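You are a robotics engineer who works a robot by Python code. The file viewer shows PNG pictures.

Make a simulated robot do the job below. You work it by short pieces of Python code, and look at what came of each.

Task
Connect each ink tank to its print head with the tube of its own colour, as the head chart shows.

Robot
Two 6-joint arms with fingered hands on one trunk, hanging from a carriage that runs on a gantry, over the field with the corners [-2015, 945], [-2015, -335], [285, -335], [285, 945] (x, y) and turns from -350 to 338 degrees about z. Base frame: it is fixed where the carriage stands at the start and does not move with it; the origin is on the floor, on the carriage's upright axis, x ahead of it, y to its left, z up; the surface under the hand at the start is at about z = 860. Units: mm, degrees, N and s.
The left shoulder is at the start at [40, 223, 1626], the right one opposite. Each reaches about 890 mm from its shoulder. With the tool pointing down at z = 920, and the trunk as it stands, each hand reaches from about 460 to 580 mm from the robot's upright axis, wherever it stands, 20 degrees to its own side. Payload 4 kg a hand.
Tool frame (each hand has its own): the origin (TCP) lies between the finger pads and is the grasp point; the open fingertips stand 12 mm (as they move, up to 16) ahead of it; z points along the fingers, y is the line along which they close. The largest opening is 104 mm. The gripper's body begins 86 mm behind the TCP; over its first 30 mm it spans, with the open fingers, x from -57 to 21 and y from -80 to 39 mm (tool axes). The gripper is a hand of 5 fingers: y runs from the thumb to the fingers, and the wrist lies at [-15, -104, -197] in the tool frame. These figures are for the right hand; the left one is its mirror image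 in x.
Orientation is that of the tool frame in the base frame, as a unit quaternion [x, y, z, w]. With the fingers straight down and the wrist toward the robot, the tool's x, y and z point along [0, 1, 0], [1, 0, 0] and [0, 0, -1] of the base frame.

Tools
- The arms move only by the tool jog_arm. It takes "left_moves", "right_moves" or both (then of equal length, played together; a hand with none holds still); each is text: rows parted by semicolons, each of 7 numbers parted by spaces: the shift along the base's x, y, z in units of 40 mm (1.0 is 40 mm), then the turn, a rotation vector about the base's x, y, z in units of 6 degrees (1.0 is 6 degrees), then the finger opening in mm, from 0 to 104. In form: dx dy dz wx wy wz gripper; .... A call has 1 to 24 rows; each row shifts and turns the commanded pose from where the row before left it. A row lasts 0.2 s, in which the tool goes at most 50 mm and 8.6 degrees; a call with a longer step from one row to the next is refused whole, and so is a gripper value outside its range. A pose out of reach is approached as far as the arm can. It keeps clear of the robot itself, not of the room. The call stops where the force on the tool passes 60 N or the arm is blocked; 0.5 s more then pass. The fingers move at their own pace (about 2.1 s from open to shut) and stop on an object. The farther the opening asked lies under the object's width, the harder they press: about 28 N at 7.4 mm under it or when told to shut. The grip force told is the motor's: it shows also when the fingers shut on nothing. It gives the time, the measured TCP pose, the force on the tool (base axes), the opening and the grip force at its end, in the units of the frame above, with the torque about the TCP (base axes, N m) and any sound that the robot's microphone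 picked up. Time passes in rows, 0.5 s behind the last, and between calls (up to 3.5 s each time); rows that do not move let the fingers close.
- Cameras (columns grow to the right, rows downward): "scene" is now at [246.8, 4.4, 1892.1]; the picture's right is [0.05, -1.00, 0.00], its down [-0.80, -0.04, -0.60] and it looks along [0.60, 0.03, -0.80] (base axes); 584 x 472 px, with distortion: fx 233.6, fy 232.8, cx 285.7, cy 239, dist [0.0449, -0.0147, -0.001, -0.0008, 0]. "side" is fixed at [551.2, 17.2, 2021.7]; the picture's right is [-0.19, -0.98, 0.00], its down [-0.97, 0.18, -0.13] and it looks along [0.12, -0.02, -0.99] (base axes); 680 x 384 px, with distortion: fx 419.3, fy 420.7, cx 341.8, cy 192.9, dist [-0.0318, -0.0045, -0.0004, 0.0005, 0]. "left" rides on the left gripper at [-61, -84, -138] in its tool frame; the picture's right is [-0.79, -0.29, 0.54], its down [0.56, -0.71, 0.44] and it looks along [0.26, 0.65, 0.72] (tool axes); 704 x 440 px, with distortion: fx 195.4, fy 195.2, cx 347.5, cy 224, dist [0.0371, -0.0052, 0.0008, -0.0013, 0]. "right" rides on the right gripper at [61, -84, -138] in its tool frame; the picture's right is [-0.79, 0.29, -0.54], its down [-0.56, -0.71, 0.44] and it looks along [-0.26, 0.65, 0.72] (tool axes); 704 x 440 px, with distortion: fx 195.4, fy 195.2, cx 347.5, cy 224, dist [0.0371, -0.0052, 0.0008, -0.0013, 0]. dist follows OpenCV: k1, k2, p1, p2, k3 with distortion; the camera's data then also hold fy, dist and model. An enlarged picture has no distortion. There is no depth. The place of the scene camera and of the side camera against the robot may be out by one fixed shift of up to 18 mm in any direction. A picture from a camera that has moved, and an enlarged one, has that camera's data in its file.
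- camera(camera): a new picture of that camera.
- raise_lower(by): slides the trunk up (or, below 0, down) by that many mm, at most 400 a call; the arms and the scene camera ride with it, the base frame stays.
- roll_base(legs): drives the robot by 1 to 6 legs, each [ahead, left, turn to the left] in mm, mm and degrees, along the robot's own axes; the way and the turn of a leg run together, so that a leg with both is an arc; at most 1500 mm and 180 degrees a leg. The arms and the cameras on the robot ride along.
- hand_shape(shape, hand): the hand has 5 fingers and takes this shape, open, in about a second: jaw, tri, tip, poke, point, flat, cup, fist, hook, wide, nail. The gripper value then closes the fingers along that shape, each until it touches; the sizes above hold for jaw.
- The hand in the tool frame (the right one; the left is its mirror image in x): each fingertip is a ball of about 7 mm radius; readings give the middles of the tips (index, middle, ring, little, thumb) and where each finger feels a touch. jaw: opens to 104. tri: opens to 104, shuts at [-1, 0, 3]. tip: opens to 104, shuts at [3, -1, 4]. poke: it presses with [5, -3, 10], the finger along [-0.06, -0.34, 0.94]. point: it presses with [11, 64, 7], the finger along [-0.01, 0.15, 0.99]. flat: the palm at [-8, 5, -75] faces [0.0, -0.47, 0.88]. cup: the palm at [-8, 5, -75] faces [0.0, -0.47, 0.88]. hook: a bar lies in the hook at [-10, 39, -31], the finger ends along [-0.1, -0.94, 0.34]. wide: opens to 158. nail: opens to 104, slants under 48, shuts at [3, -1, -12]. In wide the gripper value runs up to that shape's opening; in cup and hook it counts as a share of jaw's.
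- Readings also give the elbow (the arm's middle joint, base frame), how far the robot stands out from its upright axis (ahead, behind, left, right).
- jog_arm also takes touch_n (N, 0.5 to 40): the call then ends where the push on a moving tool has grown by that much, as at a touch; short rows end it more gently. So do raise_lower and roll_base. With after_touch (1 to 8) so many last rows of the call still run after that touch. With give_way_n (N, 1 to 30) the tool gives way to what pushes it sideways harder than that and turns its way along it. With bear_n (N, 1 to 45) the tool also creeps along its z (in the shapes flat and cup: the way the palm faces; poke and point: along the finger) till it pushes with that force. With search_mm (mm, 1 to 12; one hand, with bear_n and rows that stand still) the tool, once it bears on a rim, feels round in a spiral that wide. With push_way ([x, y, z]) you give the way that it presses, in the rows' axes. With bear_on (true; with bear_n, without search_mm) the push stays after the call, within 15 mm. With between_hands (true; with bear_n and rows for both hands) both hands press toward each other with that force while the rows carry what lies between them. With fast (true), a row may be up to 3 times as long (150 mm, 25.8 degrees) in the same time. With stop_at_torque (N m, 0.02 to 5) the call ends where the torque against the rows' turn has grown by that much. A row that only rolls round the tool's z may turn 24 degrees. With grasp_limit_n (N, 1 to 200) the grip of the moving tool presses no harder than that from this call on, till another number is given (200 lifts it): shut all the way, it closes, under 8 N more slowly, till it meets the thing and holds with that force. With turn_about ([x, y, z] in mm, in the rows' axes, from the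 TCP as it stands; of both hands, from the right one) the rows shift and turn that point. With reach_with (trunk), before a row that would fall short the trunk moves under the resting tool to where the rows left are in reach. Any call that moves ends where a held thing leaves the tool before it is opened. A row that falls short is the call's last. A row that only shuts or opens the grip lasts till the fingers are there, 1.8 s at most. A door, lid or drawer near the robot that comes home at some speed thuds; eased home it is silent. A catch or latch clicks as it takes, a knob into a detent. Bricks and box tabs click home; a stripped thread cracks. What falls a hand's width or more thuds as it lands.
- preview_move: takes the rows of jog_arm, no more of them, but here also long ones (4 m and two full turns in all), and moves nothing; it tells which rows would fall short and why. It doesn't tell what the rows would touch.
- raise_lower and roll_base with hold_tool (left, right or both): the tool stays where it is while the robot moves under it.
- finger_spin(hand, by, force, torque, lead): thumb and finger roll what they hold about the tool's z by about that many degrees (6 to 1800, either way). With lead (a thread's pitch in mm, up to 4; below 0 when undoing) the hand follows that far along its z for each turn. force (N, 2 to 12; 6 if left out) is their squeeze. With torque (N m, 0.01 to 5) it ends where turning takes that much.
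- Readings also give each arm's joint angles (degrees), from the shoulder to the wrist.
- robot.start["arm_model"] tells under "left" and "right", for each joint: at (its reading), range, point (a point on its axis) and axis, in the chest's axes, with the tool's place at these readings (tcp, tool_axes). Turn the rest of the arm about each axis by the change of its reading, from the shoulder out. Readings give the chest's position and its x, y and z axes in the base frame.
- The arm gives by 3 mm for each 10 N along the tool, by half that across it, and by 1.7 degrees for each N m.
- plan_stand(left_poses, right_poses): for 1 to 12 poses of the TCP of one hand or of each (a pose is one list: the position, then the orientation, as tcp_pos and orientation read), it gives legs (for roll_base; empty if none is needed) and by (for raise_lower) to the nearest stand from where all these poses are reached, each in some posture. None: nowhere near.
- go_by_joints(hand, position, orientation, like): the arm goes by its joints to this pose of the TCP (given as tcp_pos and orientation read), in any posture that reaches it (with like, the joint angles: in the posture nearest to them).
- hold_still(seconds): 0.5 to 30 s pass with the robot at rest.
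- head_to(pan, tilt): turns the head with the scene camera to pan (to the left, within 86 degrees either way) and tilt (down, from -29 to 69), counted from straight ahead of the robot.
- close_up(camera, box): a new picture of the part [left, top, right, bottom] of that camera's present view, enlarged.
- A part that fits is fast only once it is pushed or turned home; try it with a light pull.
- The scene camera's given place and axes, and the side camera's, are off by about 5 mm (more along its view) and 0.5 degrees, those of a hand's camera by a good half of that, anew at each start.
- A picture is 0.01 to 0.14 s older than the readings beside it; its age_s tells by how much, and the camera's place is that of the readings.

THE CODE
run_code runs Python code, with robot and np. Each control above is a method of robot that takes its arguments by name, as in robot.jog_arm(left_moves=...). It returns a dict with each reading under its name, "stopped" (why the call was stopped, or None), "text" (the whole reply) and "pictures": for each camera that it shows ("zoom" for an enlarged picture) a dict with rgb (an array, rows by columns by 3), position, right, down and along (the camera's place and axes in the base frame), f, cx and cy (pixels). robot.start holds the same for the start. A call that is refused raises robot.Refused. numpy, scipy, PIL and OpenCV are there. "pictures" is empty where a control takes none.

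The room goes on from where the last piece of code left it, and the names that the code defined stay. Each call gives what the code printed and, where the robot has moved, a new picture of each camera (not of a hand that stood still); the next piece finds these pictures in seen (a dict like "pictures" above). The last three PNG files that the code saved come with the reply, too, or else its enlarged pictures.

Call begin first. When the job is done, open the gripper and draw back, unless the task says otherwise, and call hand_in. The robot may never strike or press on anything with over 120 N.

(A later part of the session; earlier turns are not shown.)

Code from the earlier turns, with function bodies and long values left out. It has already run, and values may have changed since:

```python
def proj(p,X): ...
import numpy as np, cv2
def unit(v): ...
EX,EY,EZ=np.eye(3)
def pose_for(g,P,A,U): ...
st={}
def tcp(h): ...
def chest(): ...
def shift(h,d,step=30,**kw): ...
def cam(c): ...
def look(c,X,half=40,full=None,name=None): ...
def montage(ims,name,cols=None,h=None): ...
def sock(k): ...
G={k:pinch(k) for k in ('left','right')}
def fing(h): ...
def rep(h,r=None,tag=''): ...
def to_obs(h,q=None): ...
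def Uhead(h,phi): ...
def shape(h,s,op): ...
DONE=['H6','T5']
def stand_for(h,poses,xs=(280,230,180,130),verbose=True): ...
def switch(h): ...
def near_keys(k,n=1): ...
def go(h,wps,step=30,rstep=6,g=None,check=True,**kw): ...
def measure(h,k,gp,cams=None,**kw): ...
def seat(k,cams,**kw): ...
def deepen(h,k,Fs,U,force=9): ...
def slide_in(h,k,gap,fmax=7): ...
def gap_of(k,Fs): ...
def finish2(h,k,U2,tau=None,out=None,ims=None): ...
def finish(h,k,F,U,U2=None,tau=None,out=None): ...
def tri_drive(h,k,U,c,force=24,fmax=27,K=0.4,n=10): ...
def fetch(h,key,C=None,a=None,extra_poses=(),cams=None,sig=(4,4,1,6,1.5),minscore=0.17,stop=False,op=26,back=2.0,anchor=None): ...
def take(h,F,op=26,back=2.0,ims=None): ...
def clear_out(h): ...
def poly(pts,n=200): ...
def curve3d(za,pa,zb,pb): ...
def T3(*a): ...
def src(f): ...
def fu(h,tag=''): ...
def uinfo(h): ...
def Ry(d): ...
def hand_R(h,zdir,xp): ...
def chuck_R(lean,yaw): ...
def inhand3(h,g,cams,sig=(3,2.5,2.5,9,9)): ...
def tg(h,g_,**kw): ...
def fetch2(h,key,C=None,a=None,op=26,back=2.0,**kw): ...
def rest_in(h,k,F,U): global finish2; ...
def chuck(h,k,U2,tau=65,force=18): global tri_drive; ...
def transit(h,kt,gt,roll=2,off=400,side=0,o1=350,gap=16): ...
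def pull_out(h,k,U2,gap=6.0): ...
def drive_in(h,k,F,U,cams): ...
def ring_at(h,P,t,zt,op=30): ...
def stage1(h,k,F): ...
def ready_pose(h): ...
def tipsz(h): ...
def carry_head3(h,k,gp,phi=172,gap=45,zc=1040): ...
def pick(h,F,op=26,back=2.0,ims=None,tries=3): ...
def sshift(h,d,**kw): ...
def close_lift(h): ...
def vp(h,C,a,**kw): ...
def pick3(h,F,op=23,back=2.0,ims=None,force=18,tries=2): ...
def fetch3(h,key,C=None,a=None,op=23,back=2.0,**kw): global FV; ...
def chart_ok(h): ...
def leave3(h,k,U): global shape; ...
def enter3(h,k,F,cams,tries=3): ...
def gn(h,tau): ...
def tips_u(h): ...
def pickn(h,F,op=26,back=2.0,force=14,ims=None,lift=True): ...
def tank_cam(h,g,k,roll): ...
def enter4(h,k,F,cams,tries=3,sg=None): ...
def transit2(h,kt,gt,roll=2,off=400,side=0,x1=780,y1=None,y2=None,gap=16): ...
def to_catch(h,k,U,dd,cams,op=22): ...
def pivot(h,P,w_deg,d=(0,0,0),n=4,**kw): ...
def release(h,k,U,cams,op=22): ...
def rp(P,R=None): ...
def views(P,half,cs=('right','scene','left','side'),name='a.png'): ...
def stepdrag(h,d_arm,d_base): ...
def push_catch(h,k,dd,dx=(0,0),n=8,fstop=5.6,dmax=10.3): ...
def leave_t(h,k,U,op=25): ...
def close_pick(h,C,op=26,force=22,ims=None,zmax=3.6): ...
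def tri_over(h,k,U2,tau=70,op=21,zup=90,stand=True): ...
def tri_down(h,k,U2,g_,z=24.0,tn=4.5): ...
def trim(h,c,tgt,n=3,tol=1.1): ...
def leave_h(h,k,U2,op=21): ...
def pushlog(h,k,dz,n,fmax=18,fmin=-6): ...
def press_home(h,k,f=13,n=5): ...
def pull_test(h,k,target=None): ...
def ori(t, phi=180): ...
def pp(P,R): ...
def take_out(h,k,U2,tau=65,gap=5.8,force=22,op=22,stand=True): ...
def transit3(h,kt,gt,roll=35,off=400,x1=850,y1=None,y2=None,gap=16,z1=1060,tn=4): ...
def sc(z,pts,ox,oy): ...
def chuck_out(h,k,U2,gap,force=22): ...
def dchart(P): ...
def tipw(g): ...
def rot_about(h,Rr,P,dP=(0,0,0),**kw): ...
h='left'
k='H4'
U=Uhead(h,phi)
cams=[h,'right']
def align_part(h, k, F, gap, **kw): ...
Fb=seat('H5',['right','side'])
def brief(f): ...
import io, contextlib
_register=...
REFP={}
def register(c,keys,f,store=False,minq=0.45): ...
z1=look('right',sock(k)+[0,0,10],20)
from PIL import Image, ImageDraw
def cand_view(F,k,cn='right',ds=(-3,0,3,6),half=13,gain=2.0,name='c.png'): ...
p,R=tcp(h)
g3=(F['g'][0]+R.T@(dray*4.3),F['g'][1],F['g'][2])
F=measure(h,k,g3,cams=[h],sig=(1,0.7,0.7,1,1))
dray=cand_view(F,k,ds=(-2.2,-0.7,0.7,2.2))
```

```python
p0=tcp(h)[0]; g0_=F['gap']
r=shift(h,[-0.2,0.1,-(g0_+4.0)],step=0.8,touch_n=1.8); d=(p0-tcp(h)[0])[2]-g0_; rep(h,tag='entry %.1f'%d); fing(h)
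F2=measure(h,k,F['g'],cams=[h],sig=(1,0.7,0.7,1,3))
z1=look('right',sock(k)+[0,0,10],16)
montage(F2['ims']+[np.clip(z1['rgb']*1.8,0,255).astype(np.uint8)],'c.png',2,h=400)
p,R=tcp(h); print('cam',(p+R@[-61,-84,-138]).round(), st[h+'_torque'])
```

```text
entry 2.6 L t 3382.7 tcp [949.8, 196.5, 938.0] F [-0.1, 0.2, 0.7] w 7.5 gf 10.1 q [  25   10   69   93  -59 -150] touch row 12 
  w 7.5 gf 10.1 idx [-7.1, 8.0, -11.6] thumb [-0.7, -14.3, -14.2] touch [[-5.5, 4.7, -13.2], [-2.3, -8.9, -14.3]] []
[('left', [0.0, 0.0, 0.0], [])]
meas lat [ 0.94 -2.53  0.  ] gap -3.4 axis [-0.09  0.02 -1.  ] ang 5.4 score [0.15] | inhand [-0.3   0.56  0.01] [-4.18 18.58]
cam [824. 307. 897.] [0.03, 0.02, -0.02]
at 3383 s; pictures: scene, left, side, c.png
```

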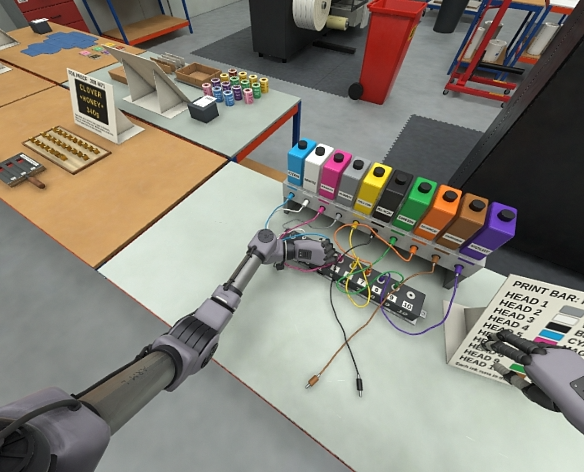

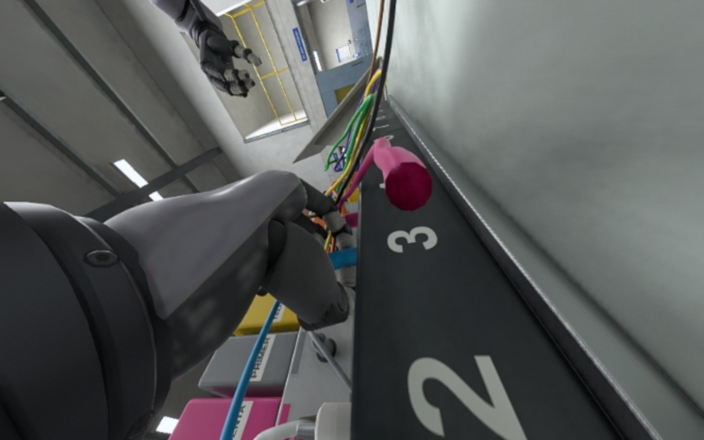

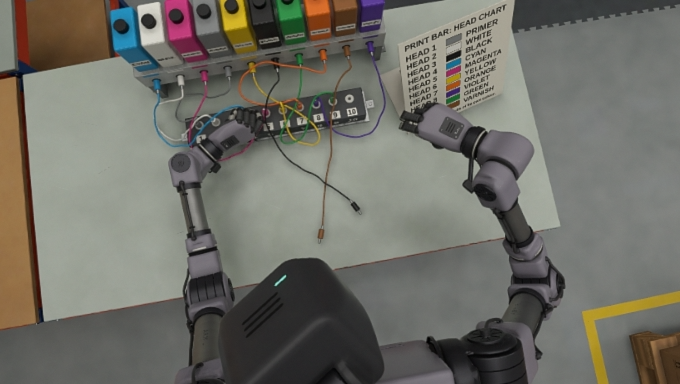

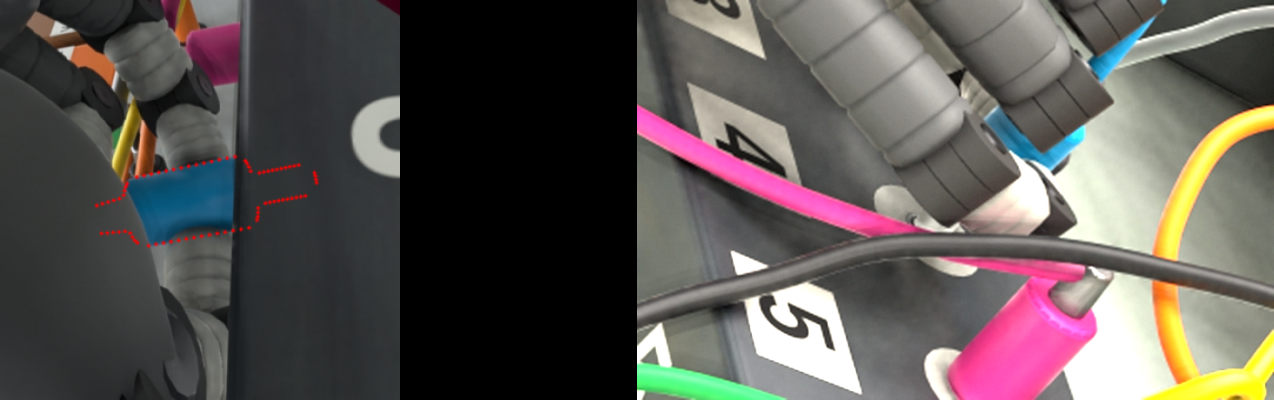

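```python
pz=tcp(h)[0][2]
shift(h,[-2.3,0.5,-0.6],step=0.7); rep(h)
tg(h,0,grasp_limit_n=15); rep(h)
dd=2.8+(pz-tcp(h)[0][2]); print(dd)
d=push_catch(h,k,dd,n=9); print(d); fing(h)
z1=look('right',sock(k)+[0,0,14],16); z2=look('left',sock(k)+[0,0,20],26)
montage([z2['rgb'],np.clip(z1['rgb']*1.8,0,255).astype(np.uint8)],'c.png',2,h=400)
```

```text
L t 3384.0 tcp [948.4, 197.5, 938.1] F [0.4, -0.4, 2.2] w 7.4 gf 15.8 q [  24   10   69   93  -59 -150]  
 L t 3384.8 tcp [948.1, 197.4, 937.7] F [-0.1, 0.0, 1.2] w 7.0 gf 6.8 q [  24   10   69   93  -59 -150]  
3.0999999999999543
  d 4.1 [947.7 198.3 936.7] [0.3, -0.4, 2.3] [38.  5.  0.] 14.8 6.6
  d 4.5 [947.9 196.9 936.3] [0.8, -0.8, 3.5] [-33.  20.   0.] 15.2 6.6
  d 4.9 [947.5 196.9 935.9] [0.2, -0.1, 5.3] [-13. -39.   0.] 14.9 6.6
  d 7.9 [948.7 197.1 932.9] [0.8, -1.0, 2.3] [ 7. 23.  0.] 15.0 6.6
  d 8.5 [948.2 196.6 932.3] [1.3, -1.6, 2.5] [17. 52.  0.] 15.0 6.6
  d 9.2 [947.  197.8 931.6] [0.3, -2.2, 3.7] [-15.  47.   0.] 14.9 6.5
  d 8.3 [948.1 197.4 932.5] [-0.9, -3.3, 5.5] [48. 21.  0.] 14.9 6.5
  d 8.7 [948.2 197.7 932.1] [0.4, -2.5, 6.2] [-3. 38.  0.] 14.9 6.5
8.699999999999978
  w 6.5 gf 14.9 idx [-7.1, 8.0, -11.6] thumb [2.1, -12.0, -13.4] touch [[-5.9, 4.6, -13.4], [0.1, -7.9, -15.8]] []
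at 3391 s; pictures: scene, left, side, c.png
```

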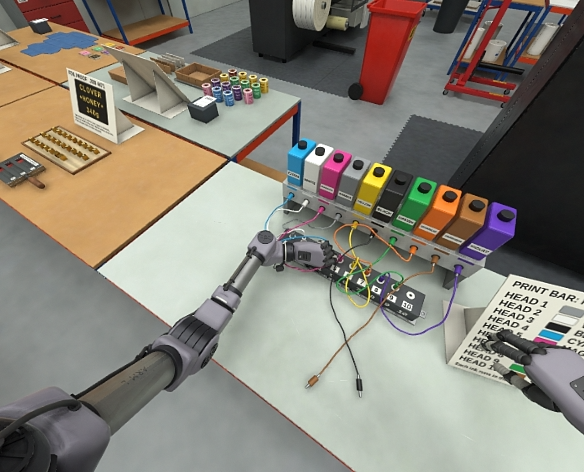

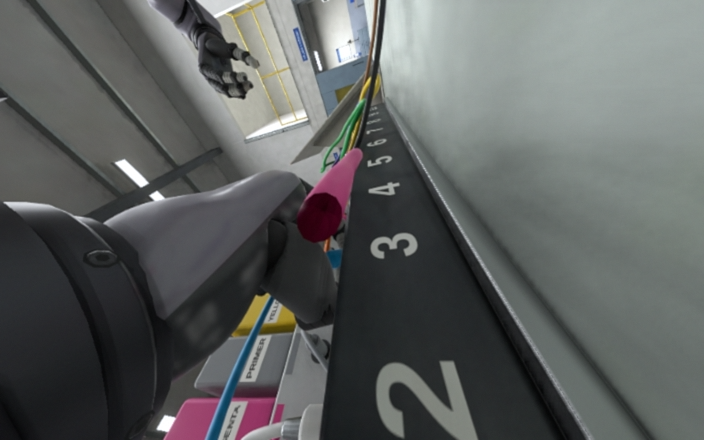

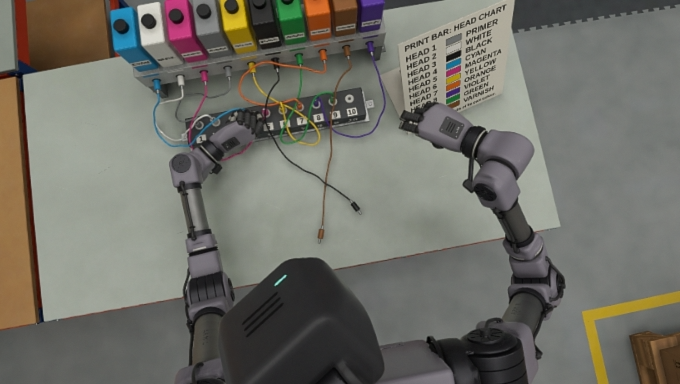

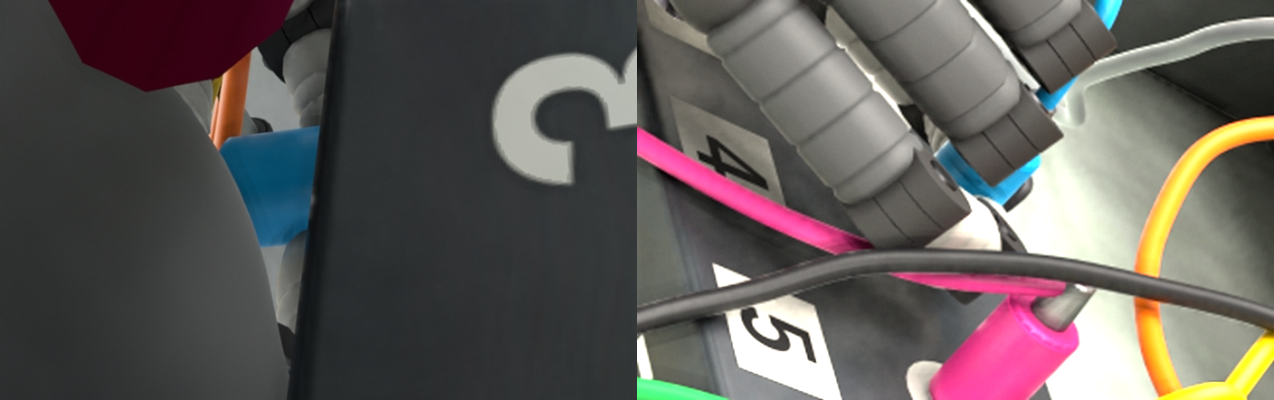

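```python
shift(h,[0,-0.7,0],step=1)
REFP['left']=None
Fs=release(h,k,U,[h,'right'],op=18); g0=(Fs['C']-sock(k))[2]-13; print(g0)
zz=views(sock(k)+[0,0,30],50,cs=('left','right','scene','side'),name='c.png')
```

```text
open L t 3393.6 tcp [945.6, 198.3, 929.3] F [-2.7, 2.2, 1.3] w 18.6 gf 0.1 q [  24   10   68   94  -59 -151]  
 L t 3395.0 tcp [940.7, 199.3, 941.8] F [0.3, -0.3, 0.1] w 18.3 gf 0.1 q [  23   10   73   93  -58 -148]  
 L t 3396.5 tcp [926.0, 203.1, 952.8] F [0.7, 0.5, -0.2] w 18.3 gf 0.0 q [  19   11   79   92  -58 -144]  
H4 shoulder gap 4.7 lat [-1.3  -2.23  0.  ] axis [ 0.    0.02 -1.  ] [0.39, 0.26]
4.726929448572605
at 3397 s; pictures: scene, left, side, a.png, c.png
```

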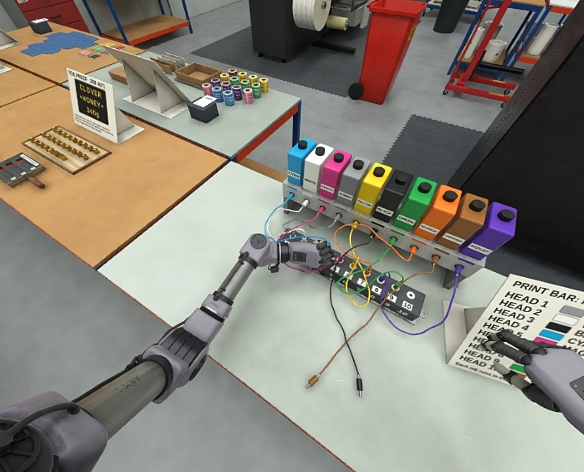

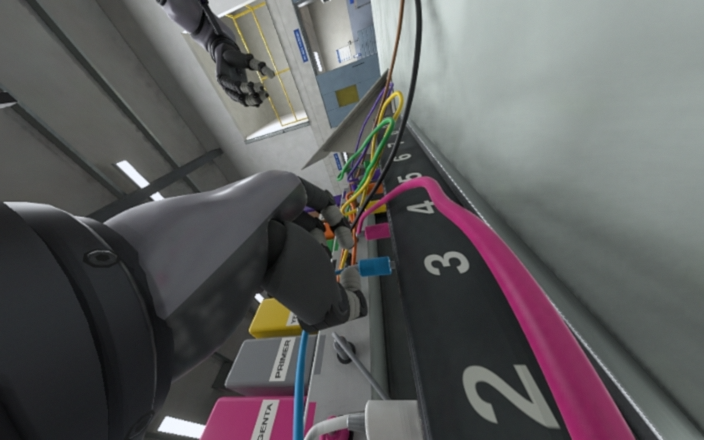

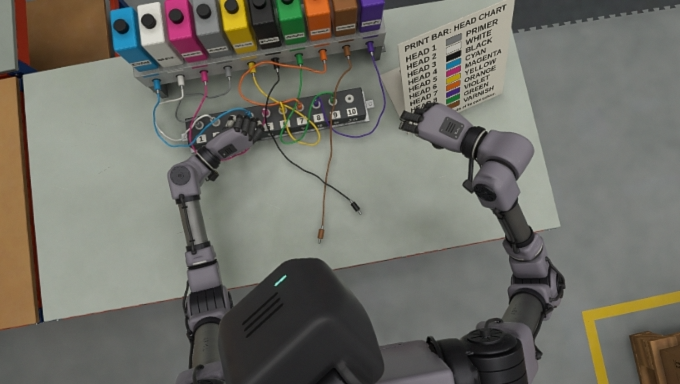

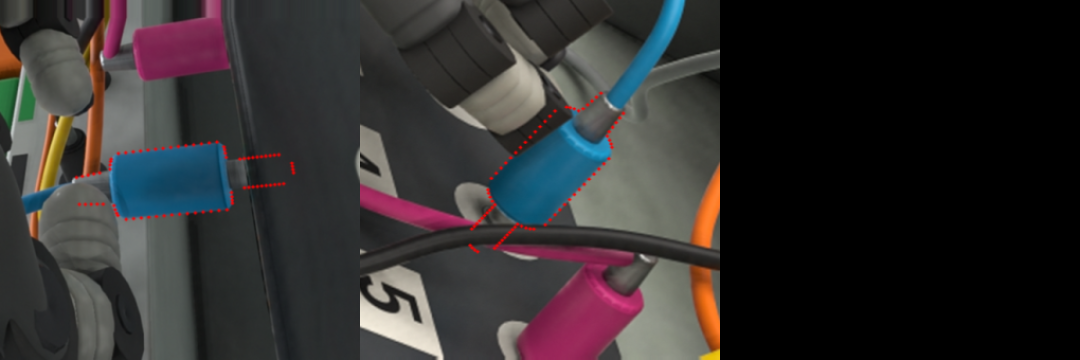

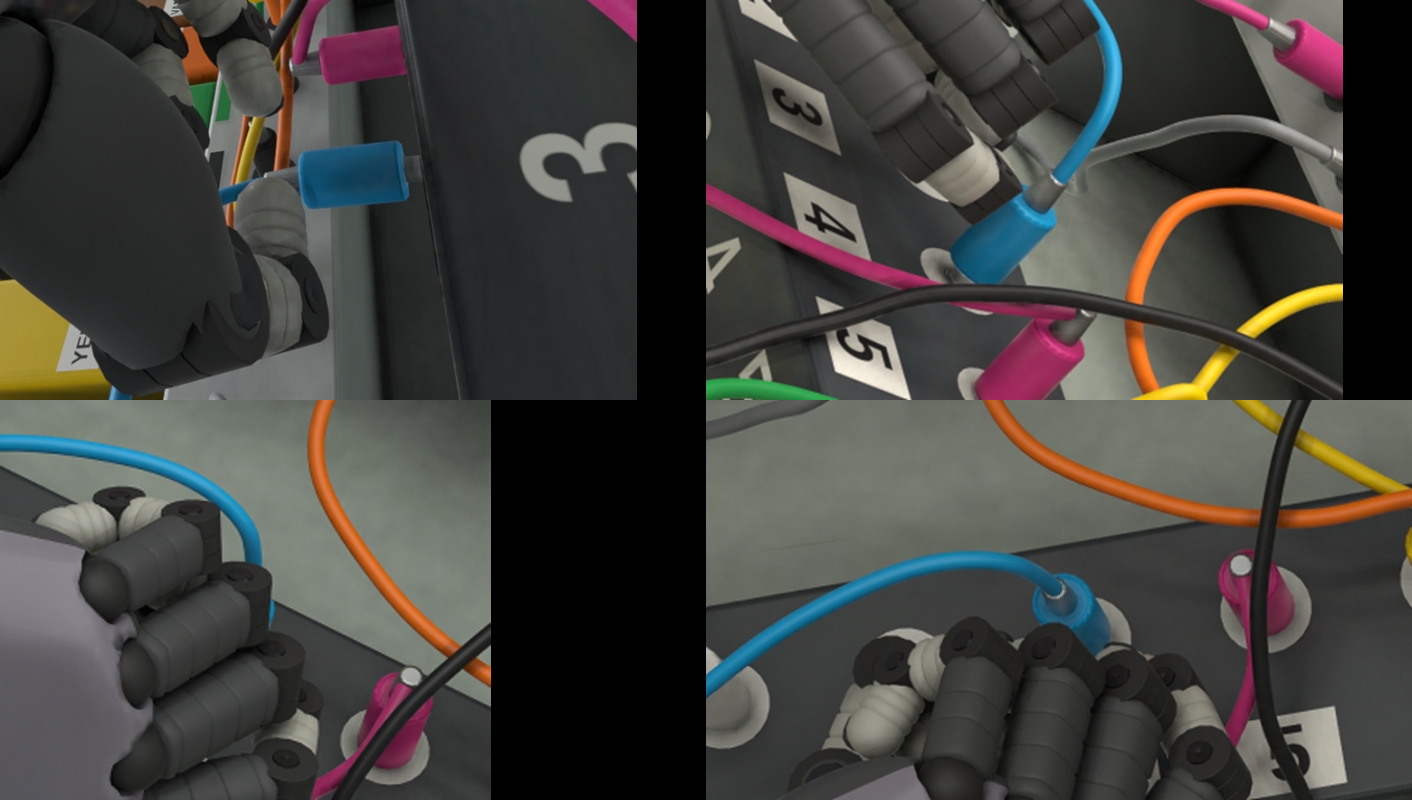

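```python
shift(h,U*8+[0,0,10],step=5,touch_n=3)
U2=Uhead(h,170)
g_=tri_over(h,k,U2,tau=68,op=21)
print(chest()[0])
zz=views(sock(k)+[0,0,45],70,cs=('left','right','scene','side'),name='c.png')
```

```text
stand 0.7 280 -16 [[35, 5, 75, 38, -84, -84], [38, 5, 82, 38, -92, -78]]
rolled [278.7, -15.3, 1343.7] [280.0, -18.4, -0.6] None []
over L t 3408.3 tcp [923.8, 201.3, 1007.3] F [0.3, 0.5, -0.5] w 22.0 gf 0.1 q [ 37   5  85  38 -92 -78]  
  w 22.0 gf 0.1 idx [-7.0, 18.2, 4.4] thumb [-0.2, -17.4, 2.6] touch None 
[ 278.7  -15.7 1343.7]
at 3408 s; pictures: scene, right, left, side, c.png
```

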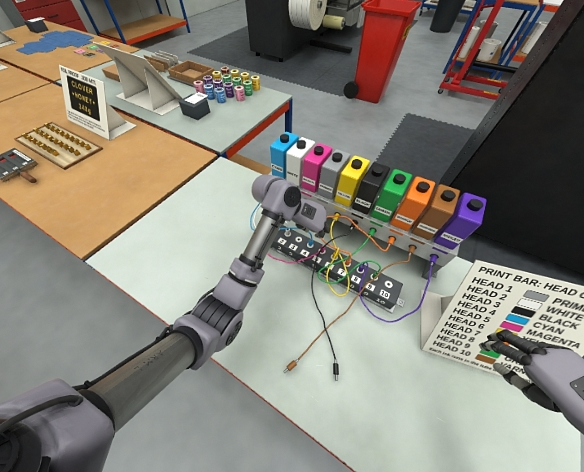

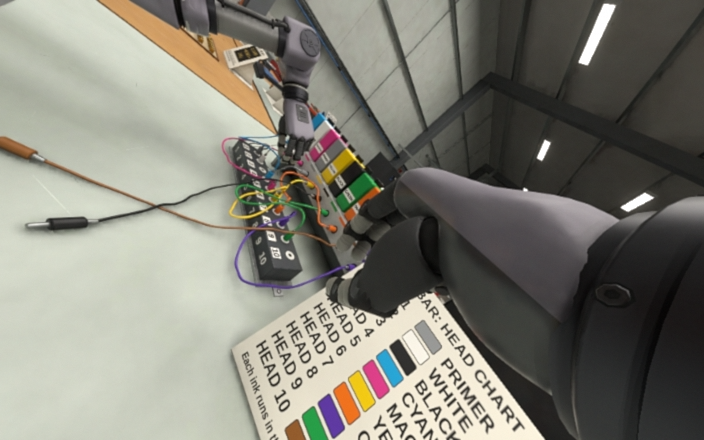

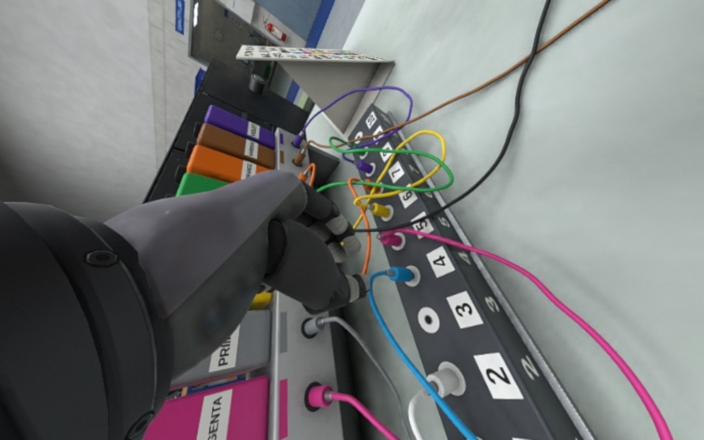

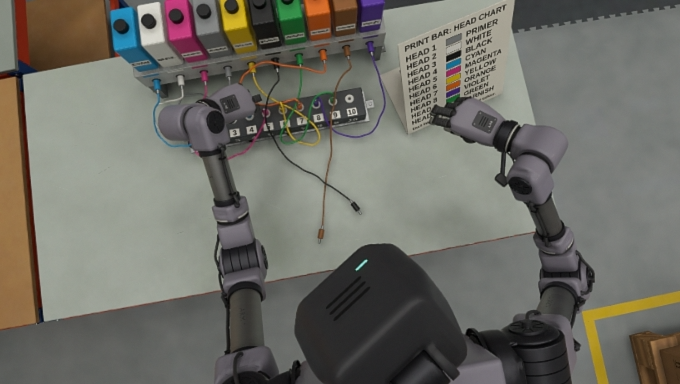

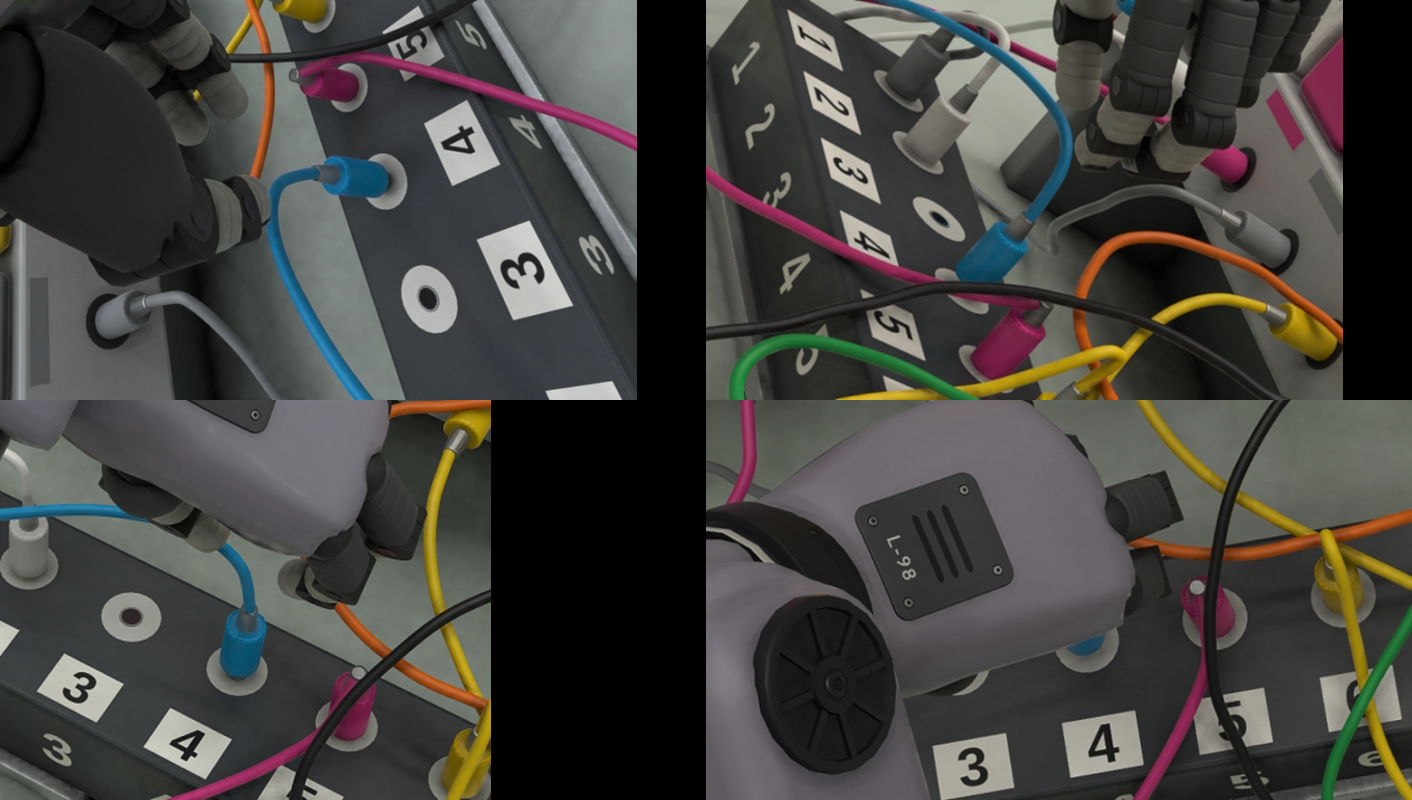

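```python
S=sock(k)
r=go(h,[pose_for(g_,S+[-13,0,88],-EZ,U2),pose_for(g_,S+[-13,0,54],-EZ,U2)],step=5,touch_n=4); rep(h)
e=tri_down(h,k,U2,g_,z=24.0); assert e is not None
e=trim(h,g_[0],sock(k)+[0,0,23.8]); fing(h)
zz=views(sock(k)+[0,0,30],40,cs=('left','right','scene'),name='c.png')
```

```text
L t 3410.5 tcp [917.7, 204.4, 970.6] F [-0.5, 1.5, 0.2] w 22.1 gf 0.1 q [ 34   6  83  38 -89 -80]  
48 L t 3411.5 tcp [931.0, 202.8, 965.2] F [0.9, 0.4, -0.1] w 22.1 gf 0.2 q [ 36   5  78  38 -87 -82]  
at grip L t 3413.4 tcp [930.7, 203.6, 941.0] F [-0.3, -0.4, -0.1] w 22.1 gf 0.0 q [ 35   5  75  38 -84 -84]  
  e [-0.08 -0.24 -0.39] None
  trim [-0.1 -0.2 -0.2] [-0.3, -0.4, -0.1]
  w 22.1 gf 0.0 idx [-7.0, 18.2, 4.4] thumb [-0.3, -18.1, 3.1] touch None
at 3413 s; pictures: scene, left, side, c.png
```

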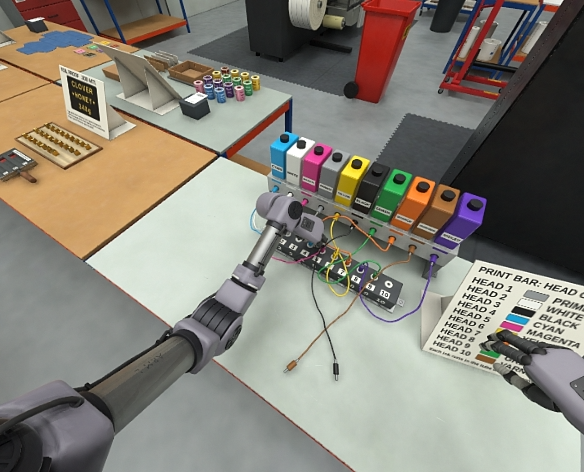

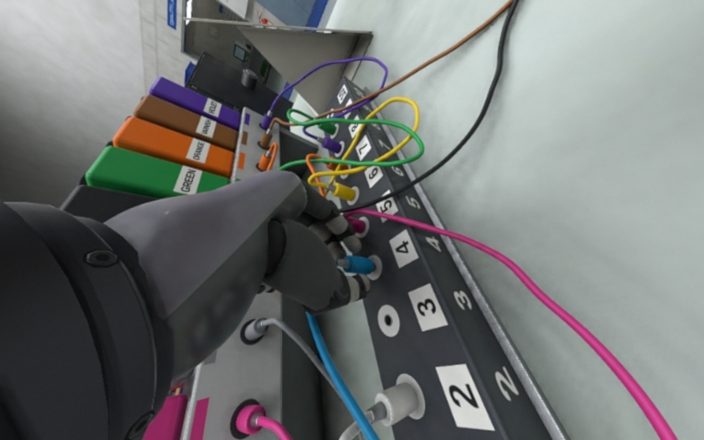

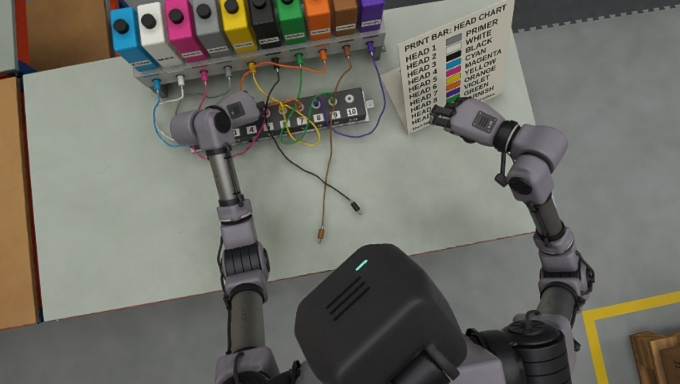

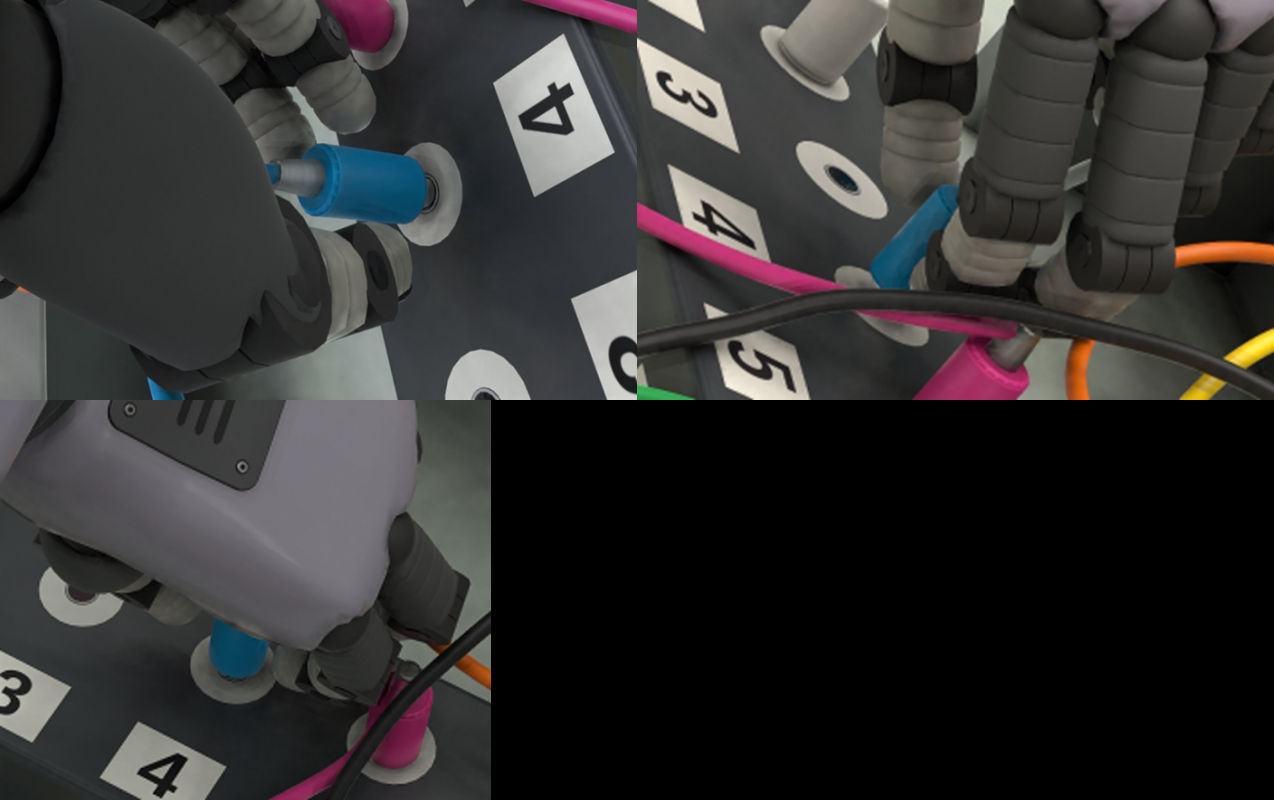

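```python
ok=tri_drive(h,k,U2,g_[0]); print(ok)
if ok: press_home(h,k,f=11); DONE.append(k)
zz=views(sock(k)+[0,0,25],35,cs=('left','right','scene'),name='c.png')
```

```text
push fa 10.4 fu 2.0 ft 1.4 | back 22.6 u -2.5 t 0.0 | Mu 36 Mt 36 | th [0.0, -9.7, 2.2] touch xx--x gf 24  
  push fa 9.6 fu 2.3 ft -0.6 | back 18.0 u -1.8 t 0.3 | Mu 26 Mt 1 | th [0.9, -10.8, 2.0] touch xx--x gf 24 ['heard: snap'] 
True
  home f 10.5 [];  home f 13.2 [];  eased 7.6
at 3422 s; pictures: scene, left, side, c.png
```

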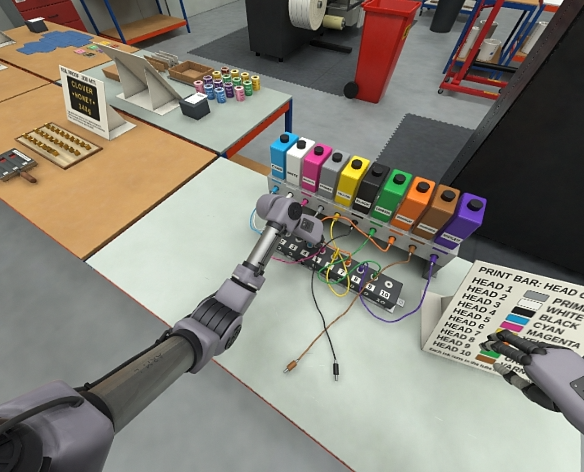

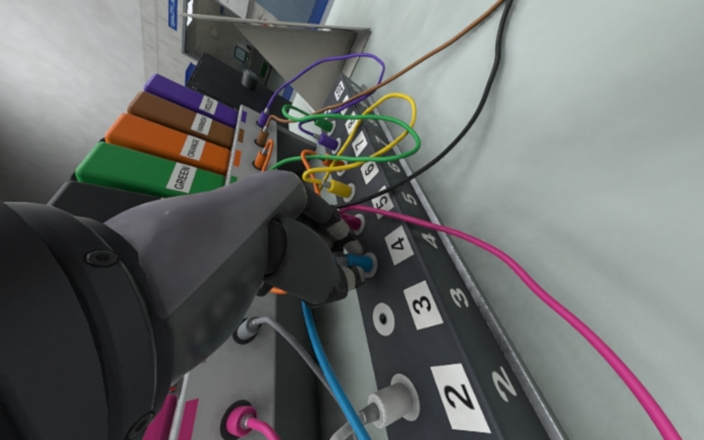

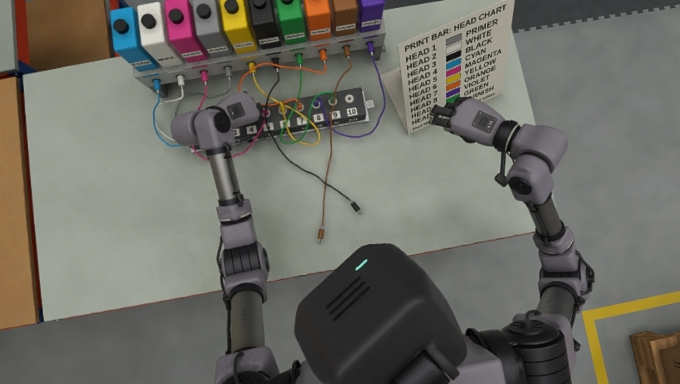

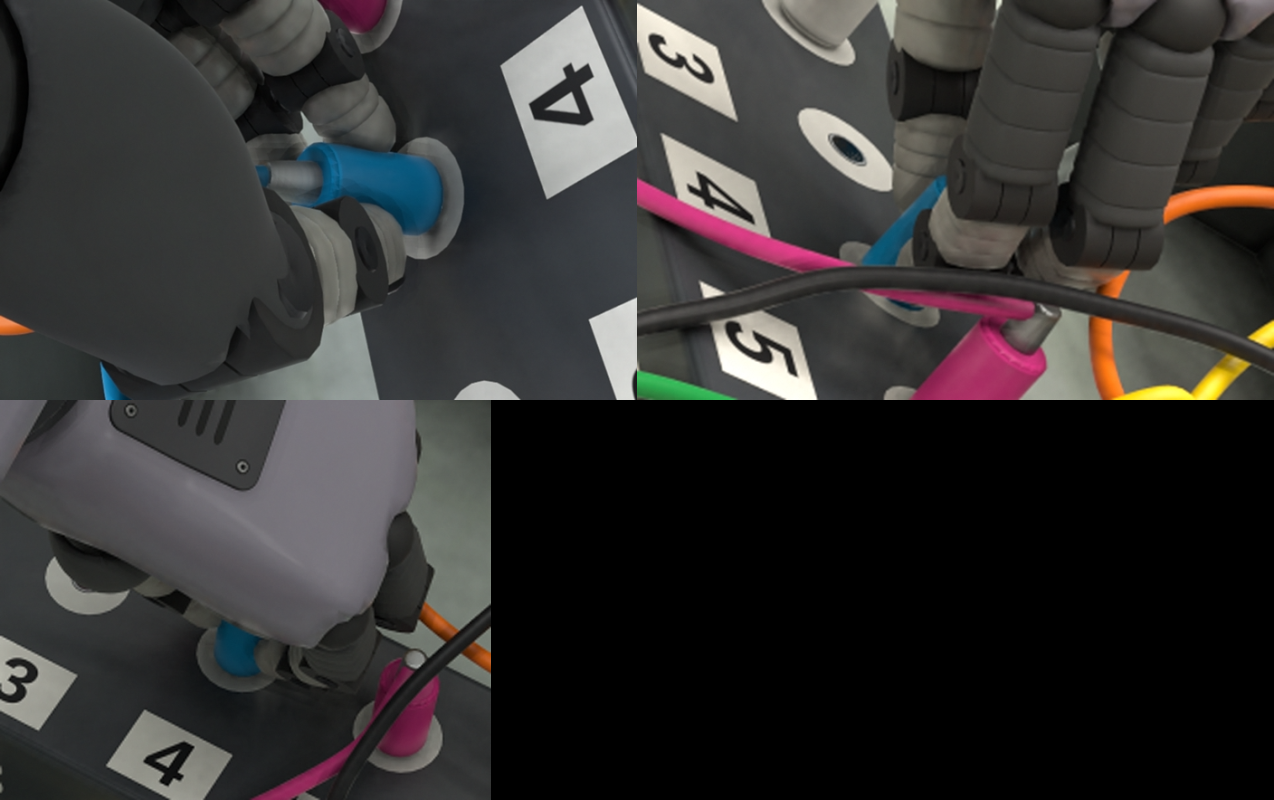

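```python
s_=leave_h(h,k,U2,op=20); print(s_)
if not s_:
    clear_out(h); to_obs('right')
    zz=views([920,230,940],130,cs=('left','right','scene','side'),name='c.png')
```

```text
open L t 3424.2 tcp [931.3, 204.4, 936.1] F [0.1, 0.1, 0.0] w 20.9 gf 0.1 q [ 35   5  74  38 -83 -85]  
 L t 3426.1 tcp [932.1, 204.2, 961.5] F [0.0, 0.4, 0.6] w 20.9 gf 0.0 q [ 36   5  78  38 -86 -82]  
H4 shoulder gap -0.1 lat [-0.04 -0.24  0.  ] axis [ 0.01  0.02 -1.  ] [0.37, 0.24]
 L t 3428.0 tcp [932.0, 205.1, 995.7] F [-0.8, 0.1, -0.1] w 20.8 gf 0.1 q [ 38   6  81  38 -91 -80]  
 L t 3430.2 tcp [923.0, 202.6, 1036.7] F [0.1, -0.2, -0.1] w 20.8 gf 0.0 q [ 38   6  88  39 -96 -75]  
None
obs L t 3435.0 tcp [787.3, 218.9, 1084.7] F [0.5, -0.7, -0.7] w 20.8 gf 0.0 q [ 13  24 127  43 -88  51]  
obs R t 3437.0 tcp [799.6, -246.0, 1116.9] F [0.2, -0.4, 0.5] w 24.2 gf 0.1 q [ 14  33 126  67 -71 -27]
at 3437 s; pictures: scene, right, left, side, a.png, c.png
```

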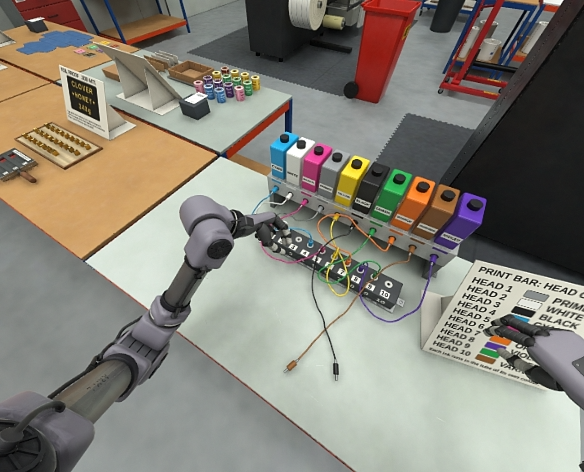

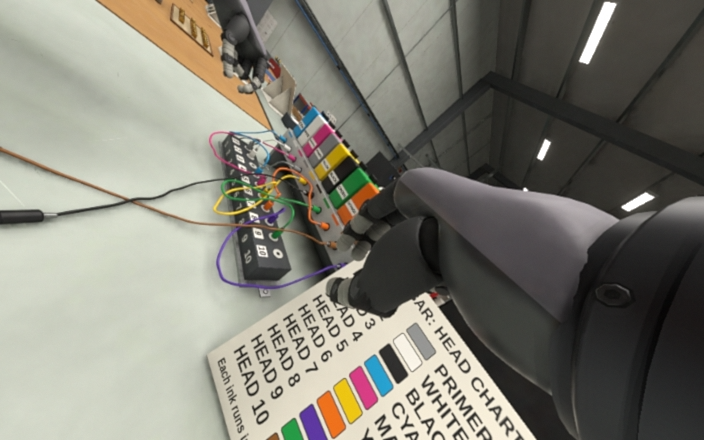

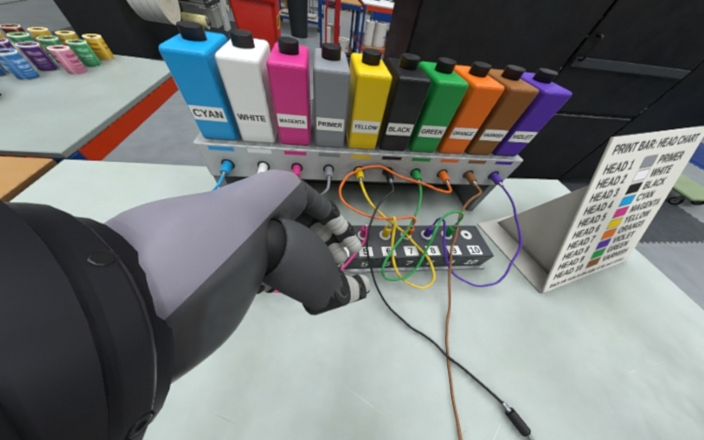

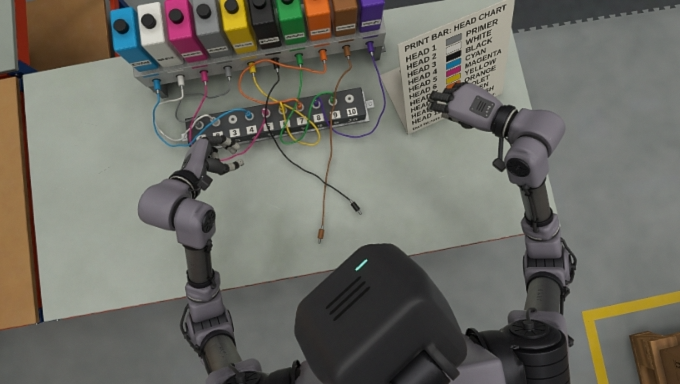

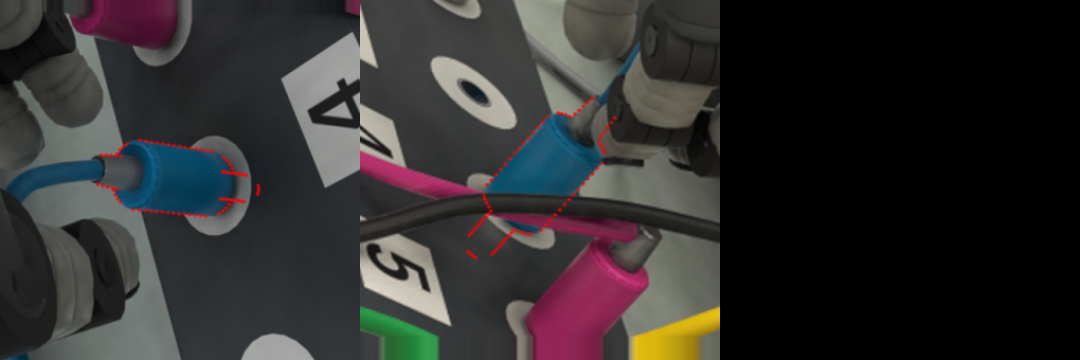

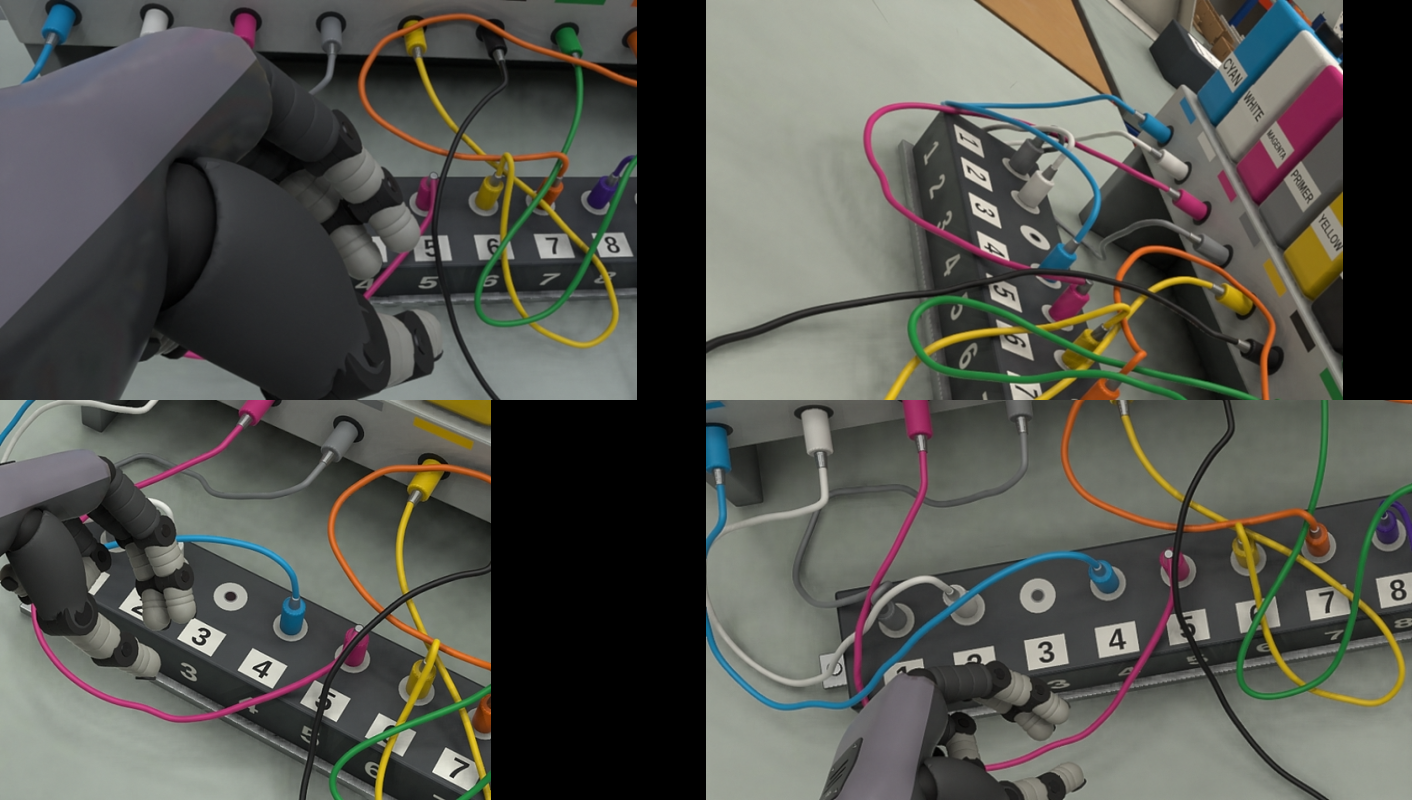

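```python
z=look('side',[640,0,867],110); montage([z['rgb']],'d.png',1,h=z['rgb'].shape[0])
C_=np.array([644.5,-36.9,867.5]); a_=unit(np.array([-0.89,-0.46,0]))
print(stand_for(h,[pose_for(G[h],C_,a_,EZ),pose_for(G[h],C_-a_*50+[0,0,85],a_,EZ),pose_for(G[h],C_+[0,0,170],a_,EZ)]))
C2=np.array([588.4,70.1,867.5]); a2=unit(np.array([-0.94,0.35,0]))
for hh in ('left','right'):
    try: print(hh,stand_for(hh,[pose_for(G[hh],C2,a2,EZ),pose_for(G[hh],C2-a2*50+[0,0,85],a2,EZ),pose_for(G[hh],C2+[0,0,170],a2,EZ)]))
    except Exception as e: print(hh,repr(e))
```

```text
stand 1.4 280 -251 [[0, 17, 106, 60, -96, -27], [9, 24, 108, 69, -102, -17], [7, 32, 128, 79, -101, 1]]
(280, -251.16939272600703)
stand 2000000011.6 130 -295 [[51, 15, 22, 32, -111, -100], None, None]
left AssertionError()
stand 3.0 230 286 [[2, 16, 104, 60, -101, -32], [12, 21, 106, 68, -107, -22], [9, 30, 126, 82, -107, -4]]
right (230, 285.91344076532823)
at 3437 s; pictures: d.png
```

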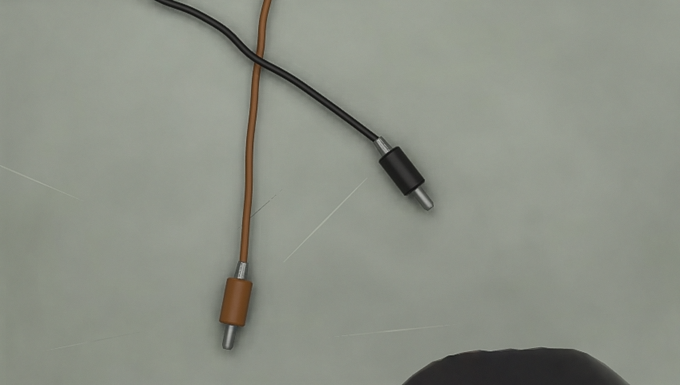

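```python
shape(h,'nail',26)
FV=fetch(h,'blackR',C=C_,a=a_,stop=True,op=26)[0]
print(chest()[0],FV['C'],FV['a'])
```

```text
stand 1.5 280 -244 [[0, 16, 106, 59, -96, -27], [9, 22, 109, 67, -102, -17], [14, 28, 118, 77, -106, -3]]
rolled [281.6, -243.7, 1344.3] [282.9, -250.3, -0.3] None []
plug [643.49 -36.37 867.43] dir -152.7 pitch -0.2 score [0.47, 0.34] off [ 0.87 -0.91]
STOPPED after view
[ 281.6 -244.  1344.3] [643.49 -36.37 867.43] [-0.89 -0.46 -0.  ]
at 3447 s; pictures: scene, right, left, side, a.png
```

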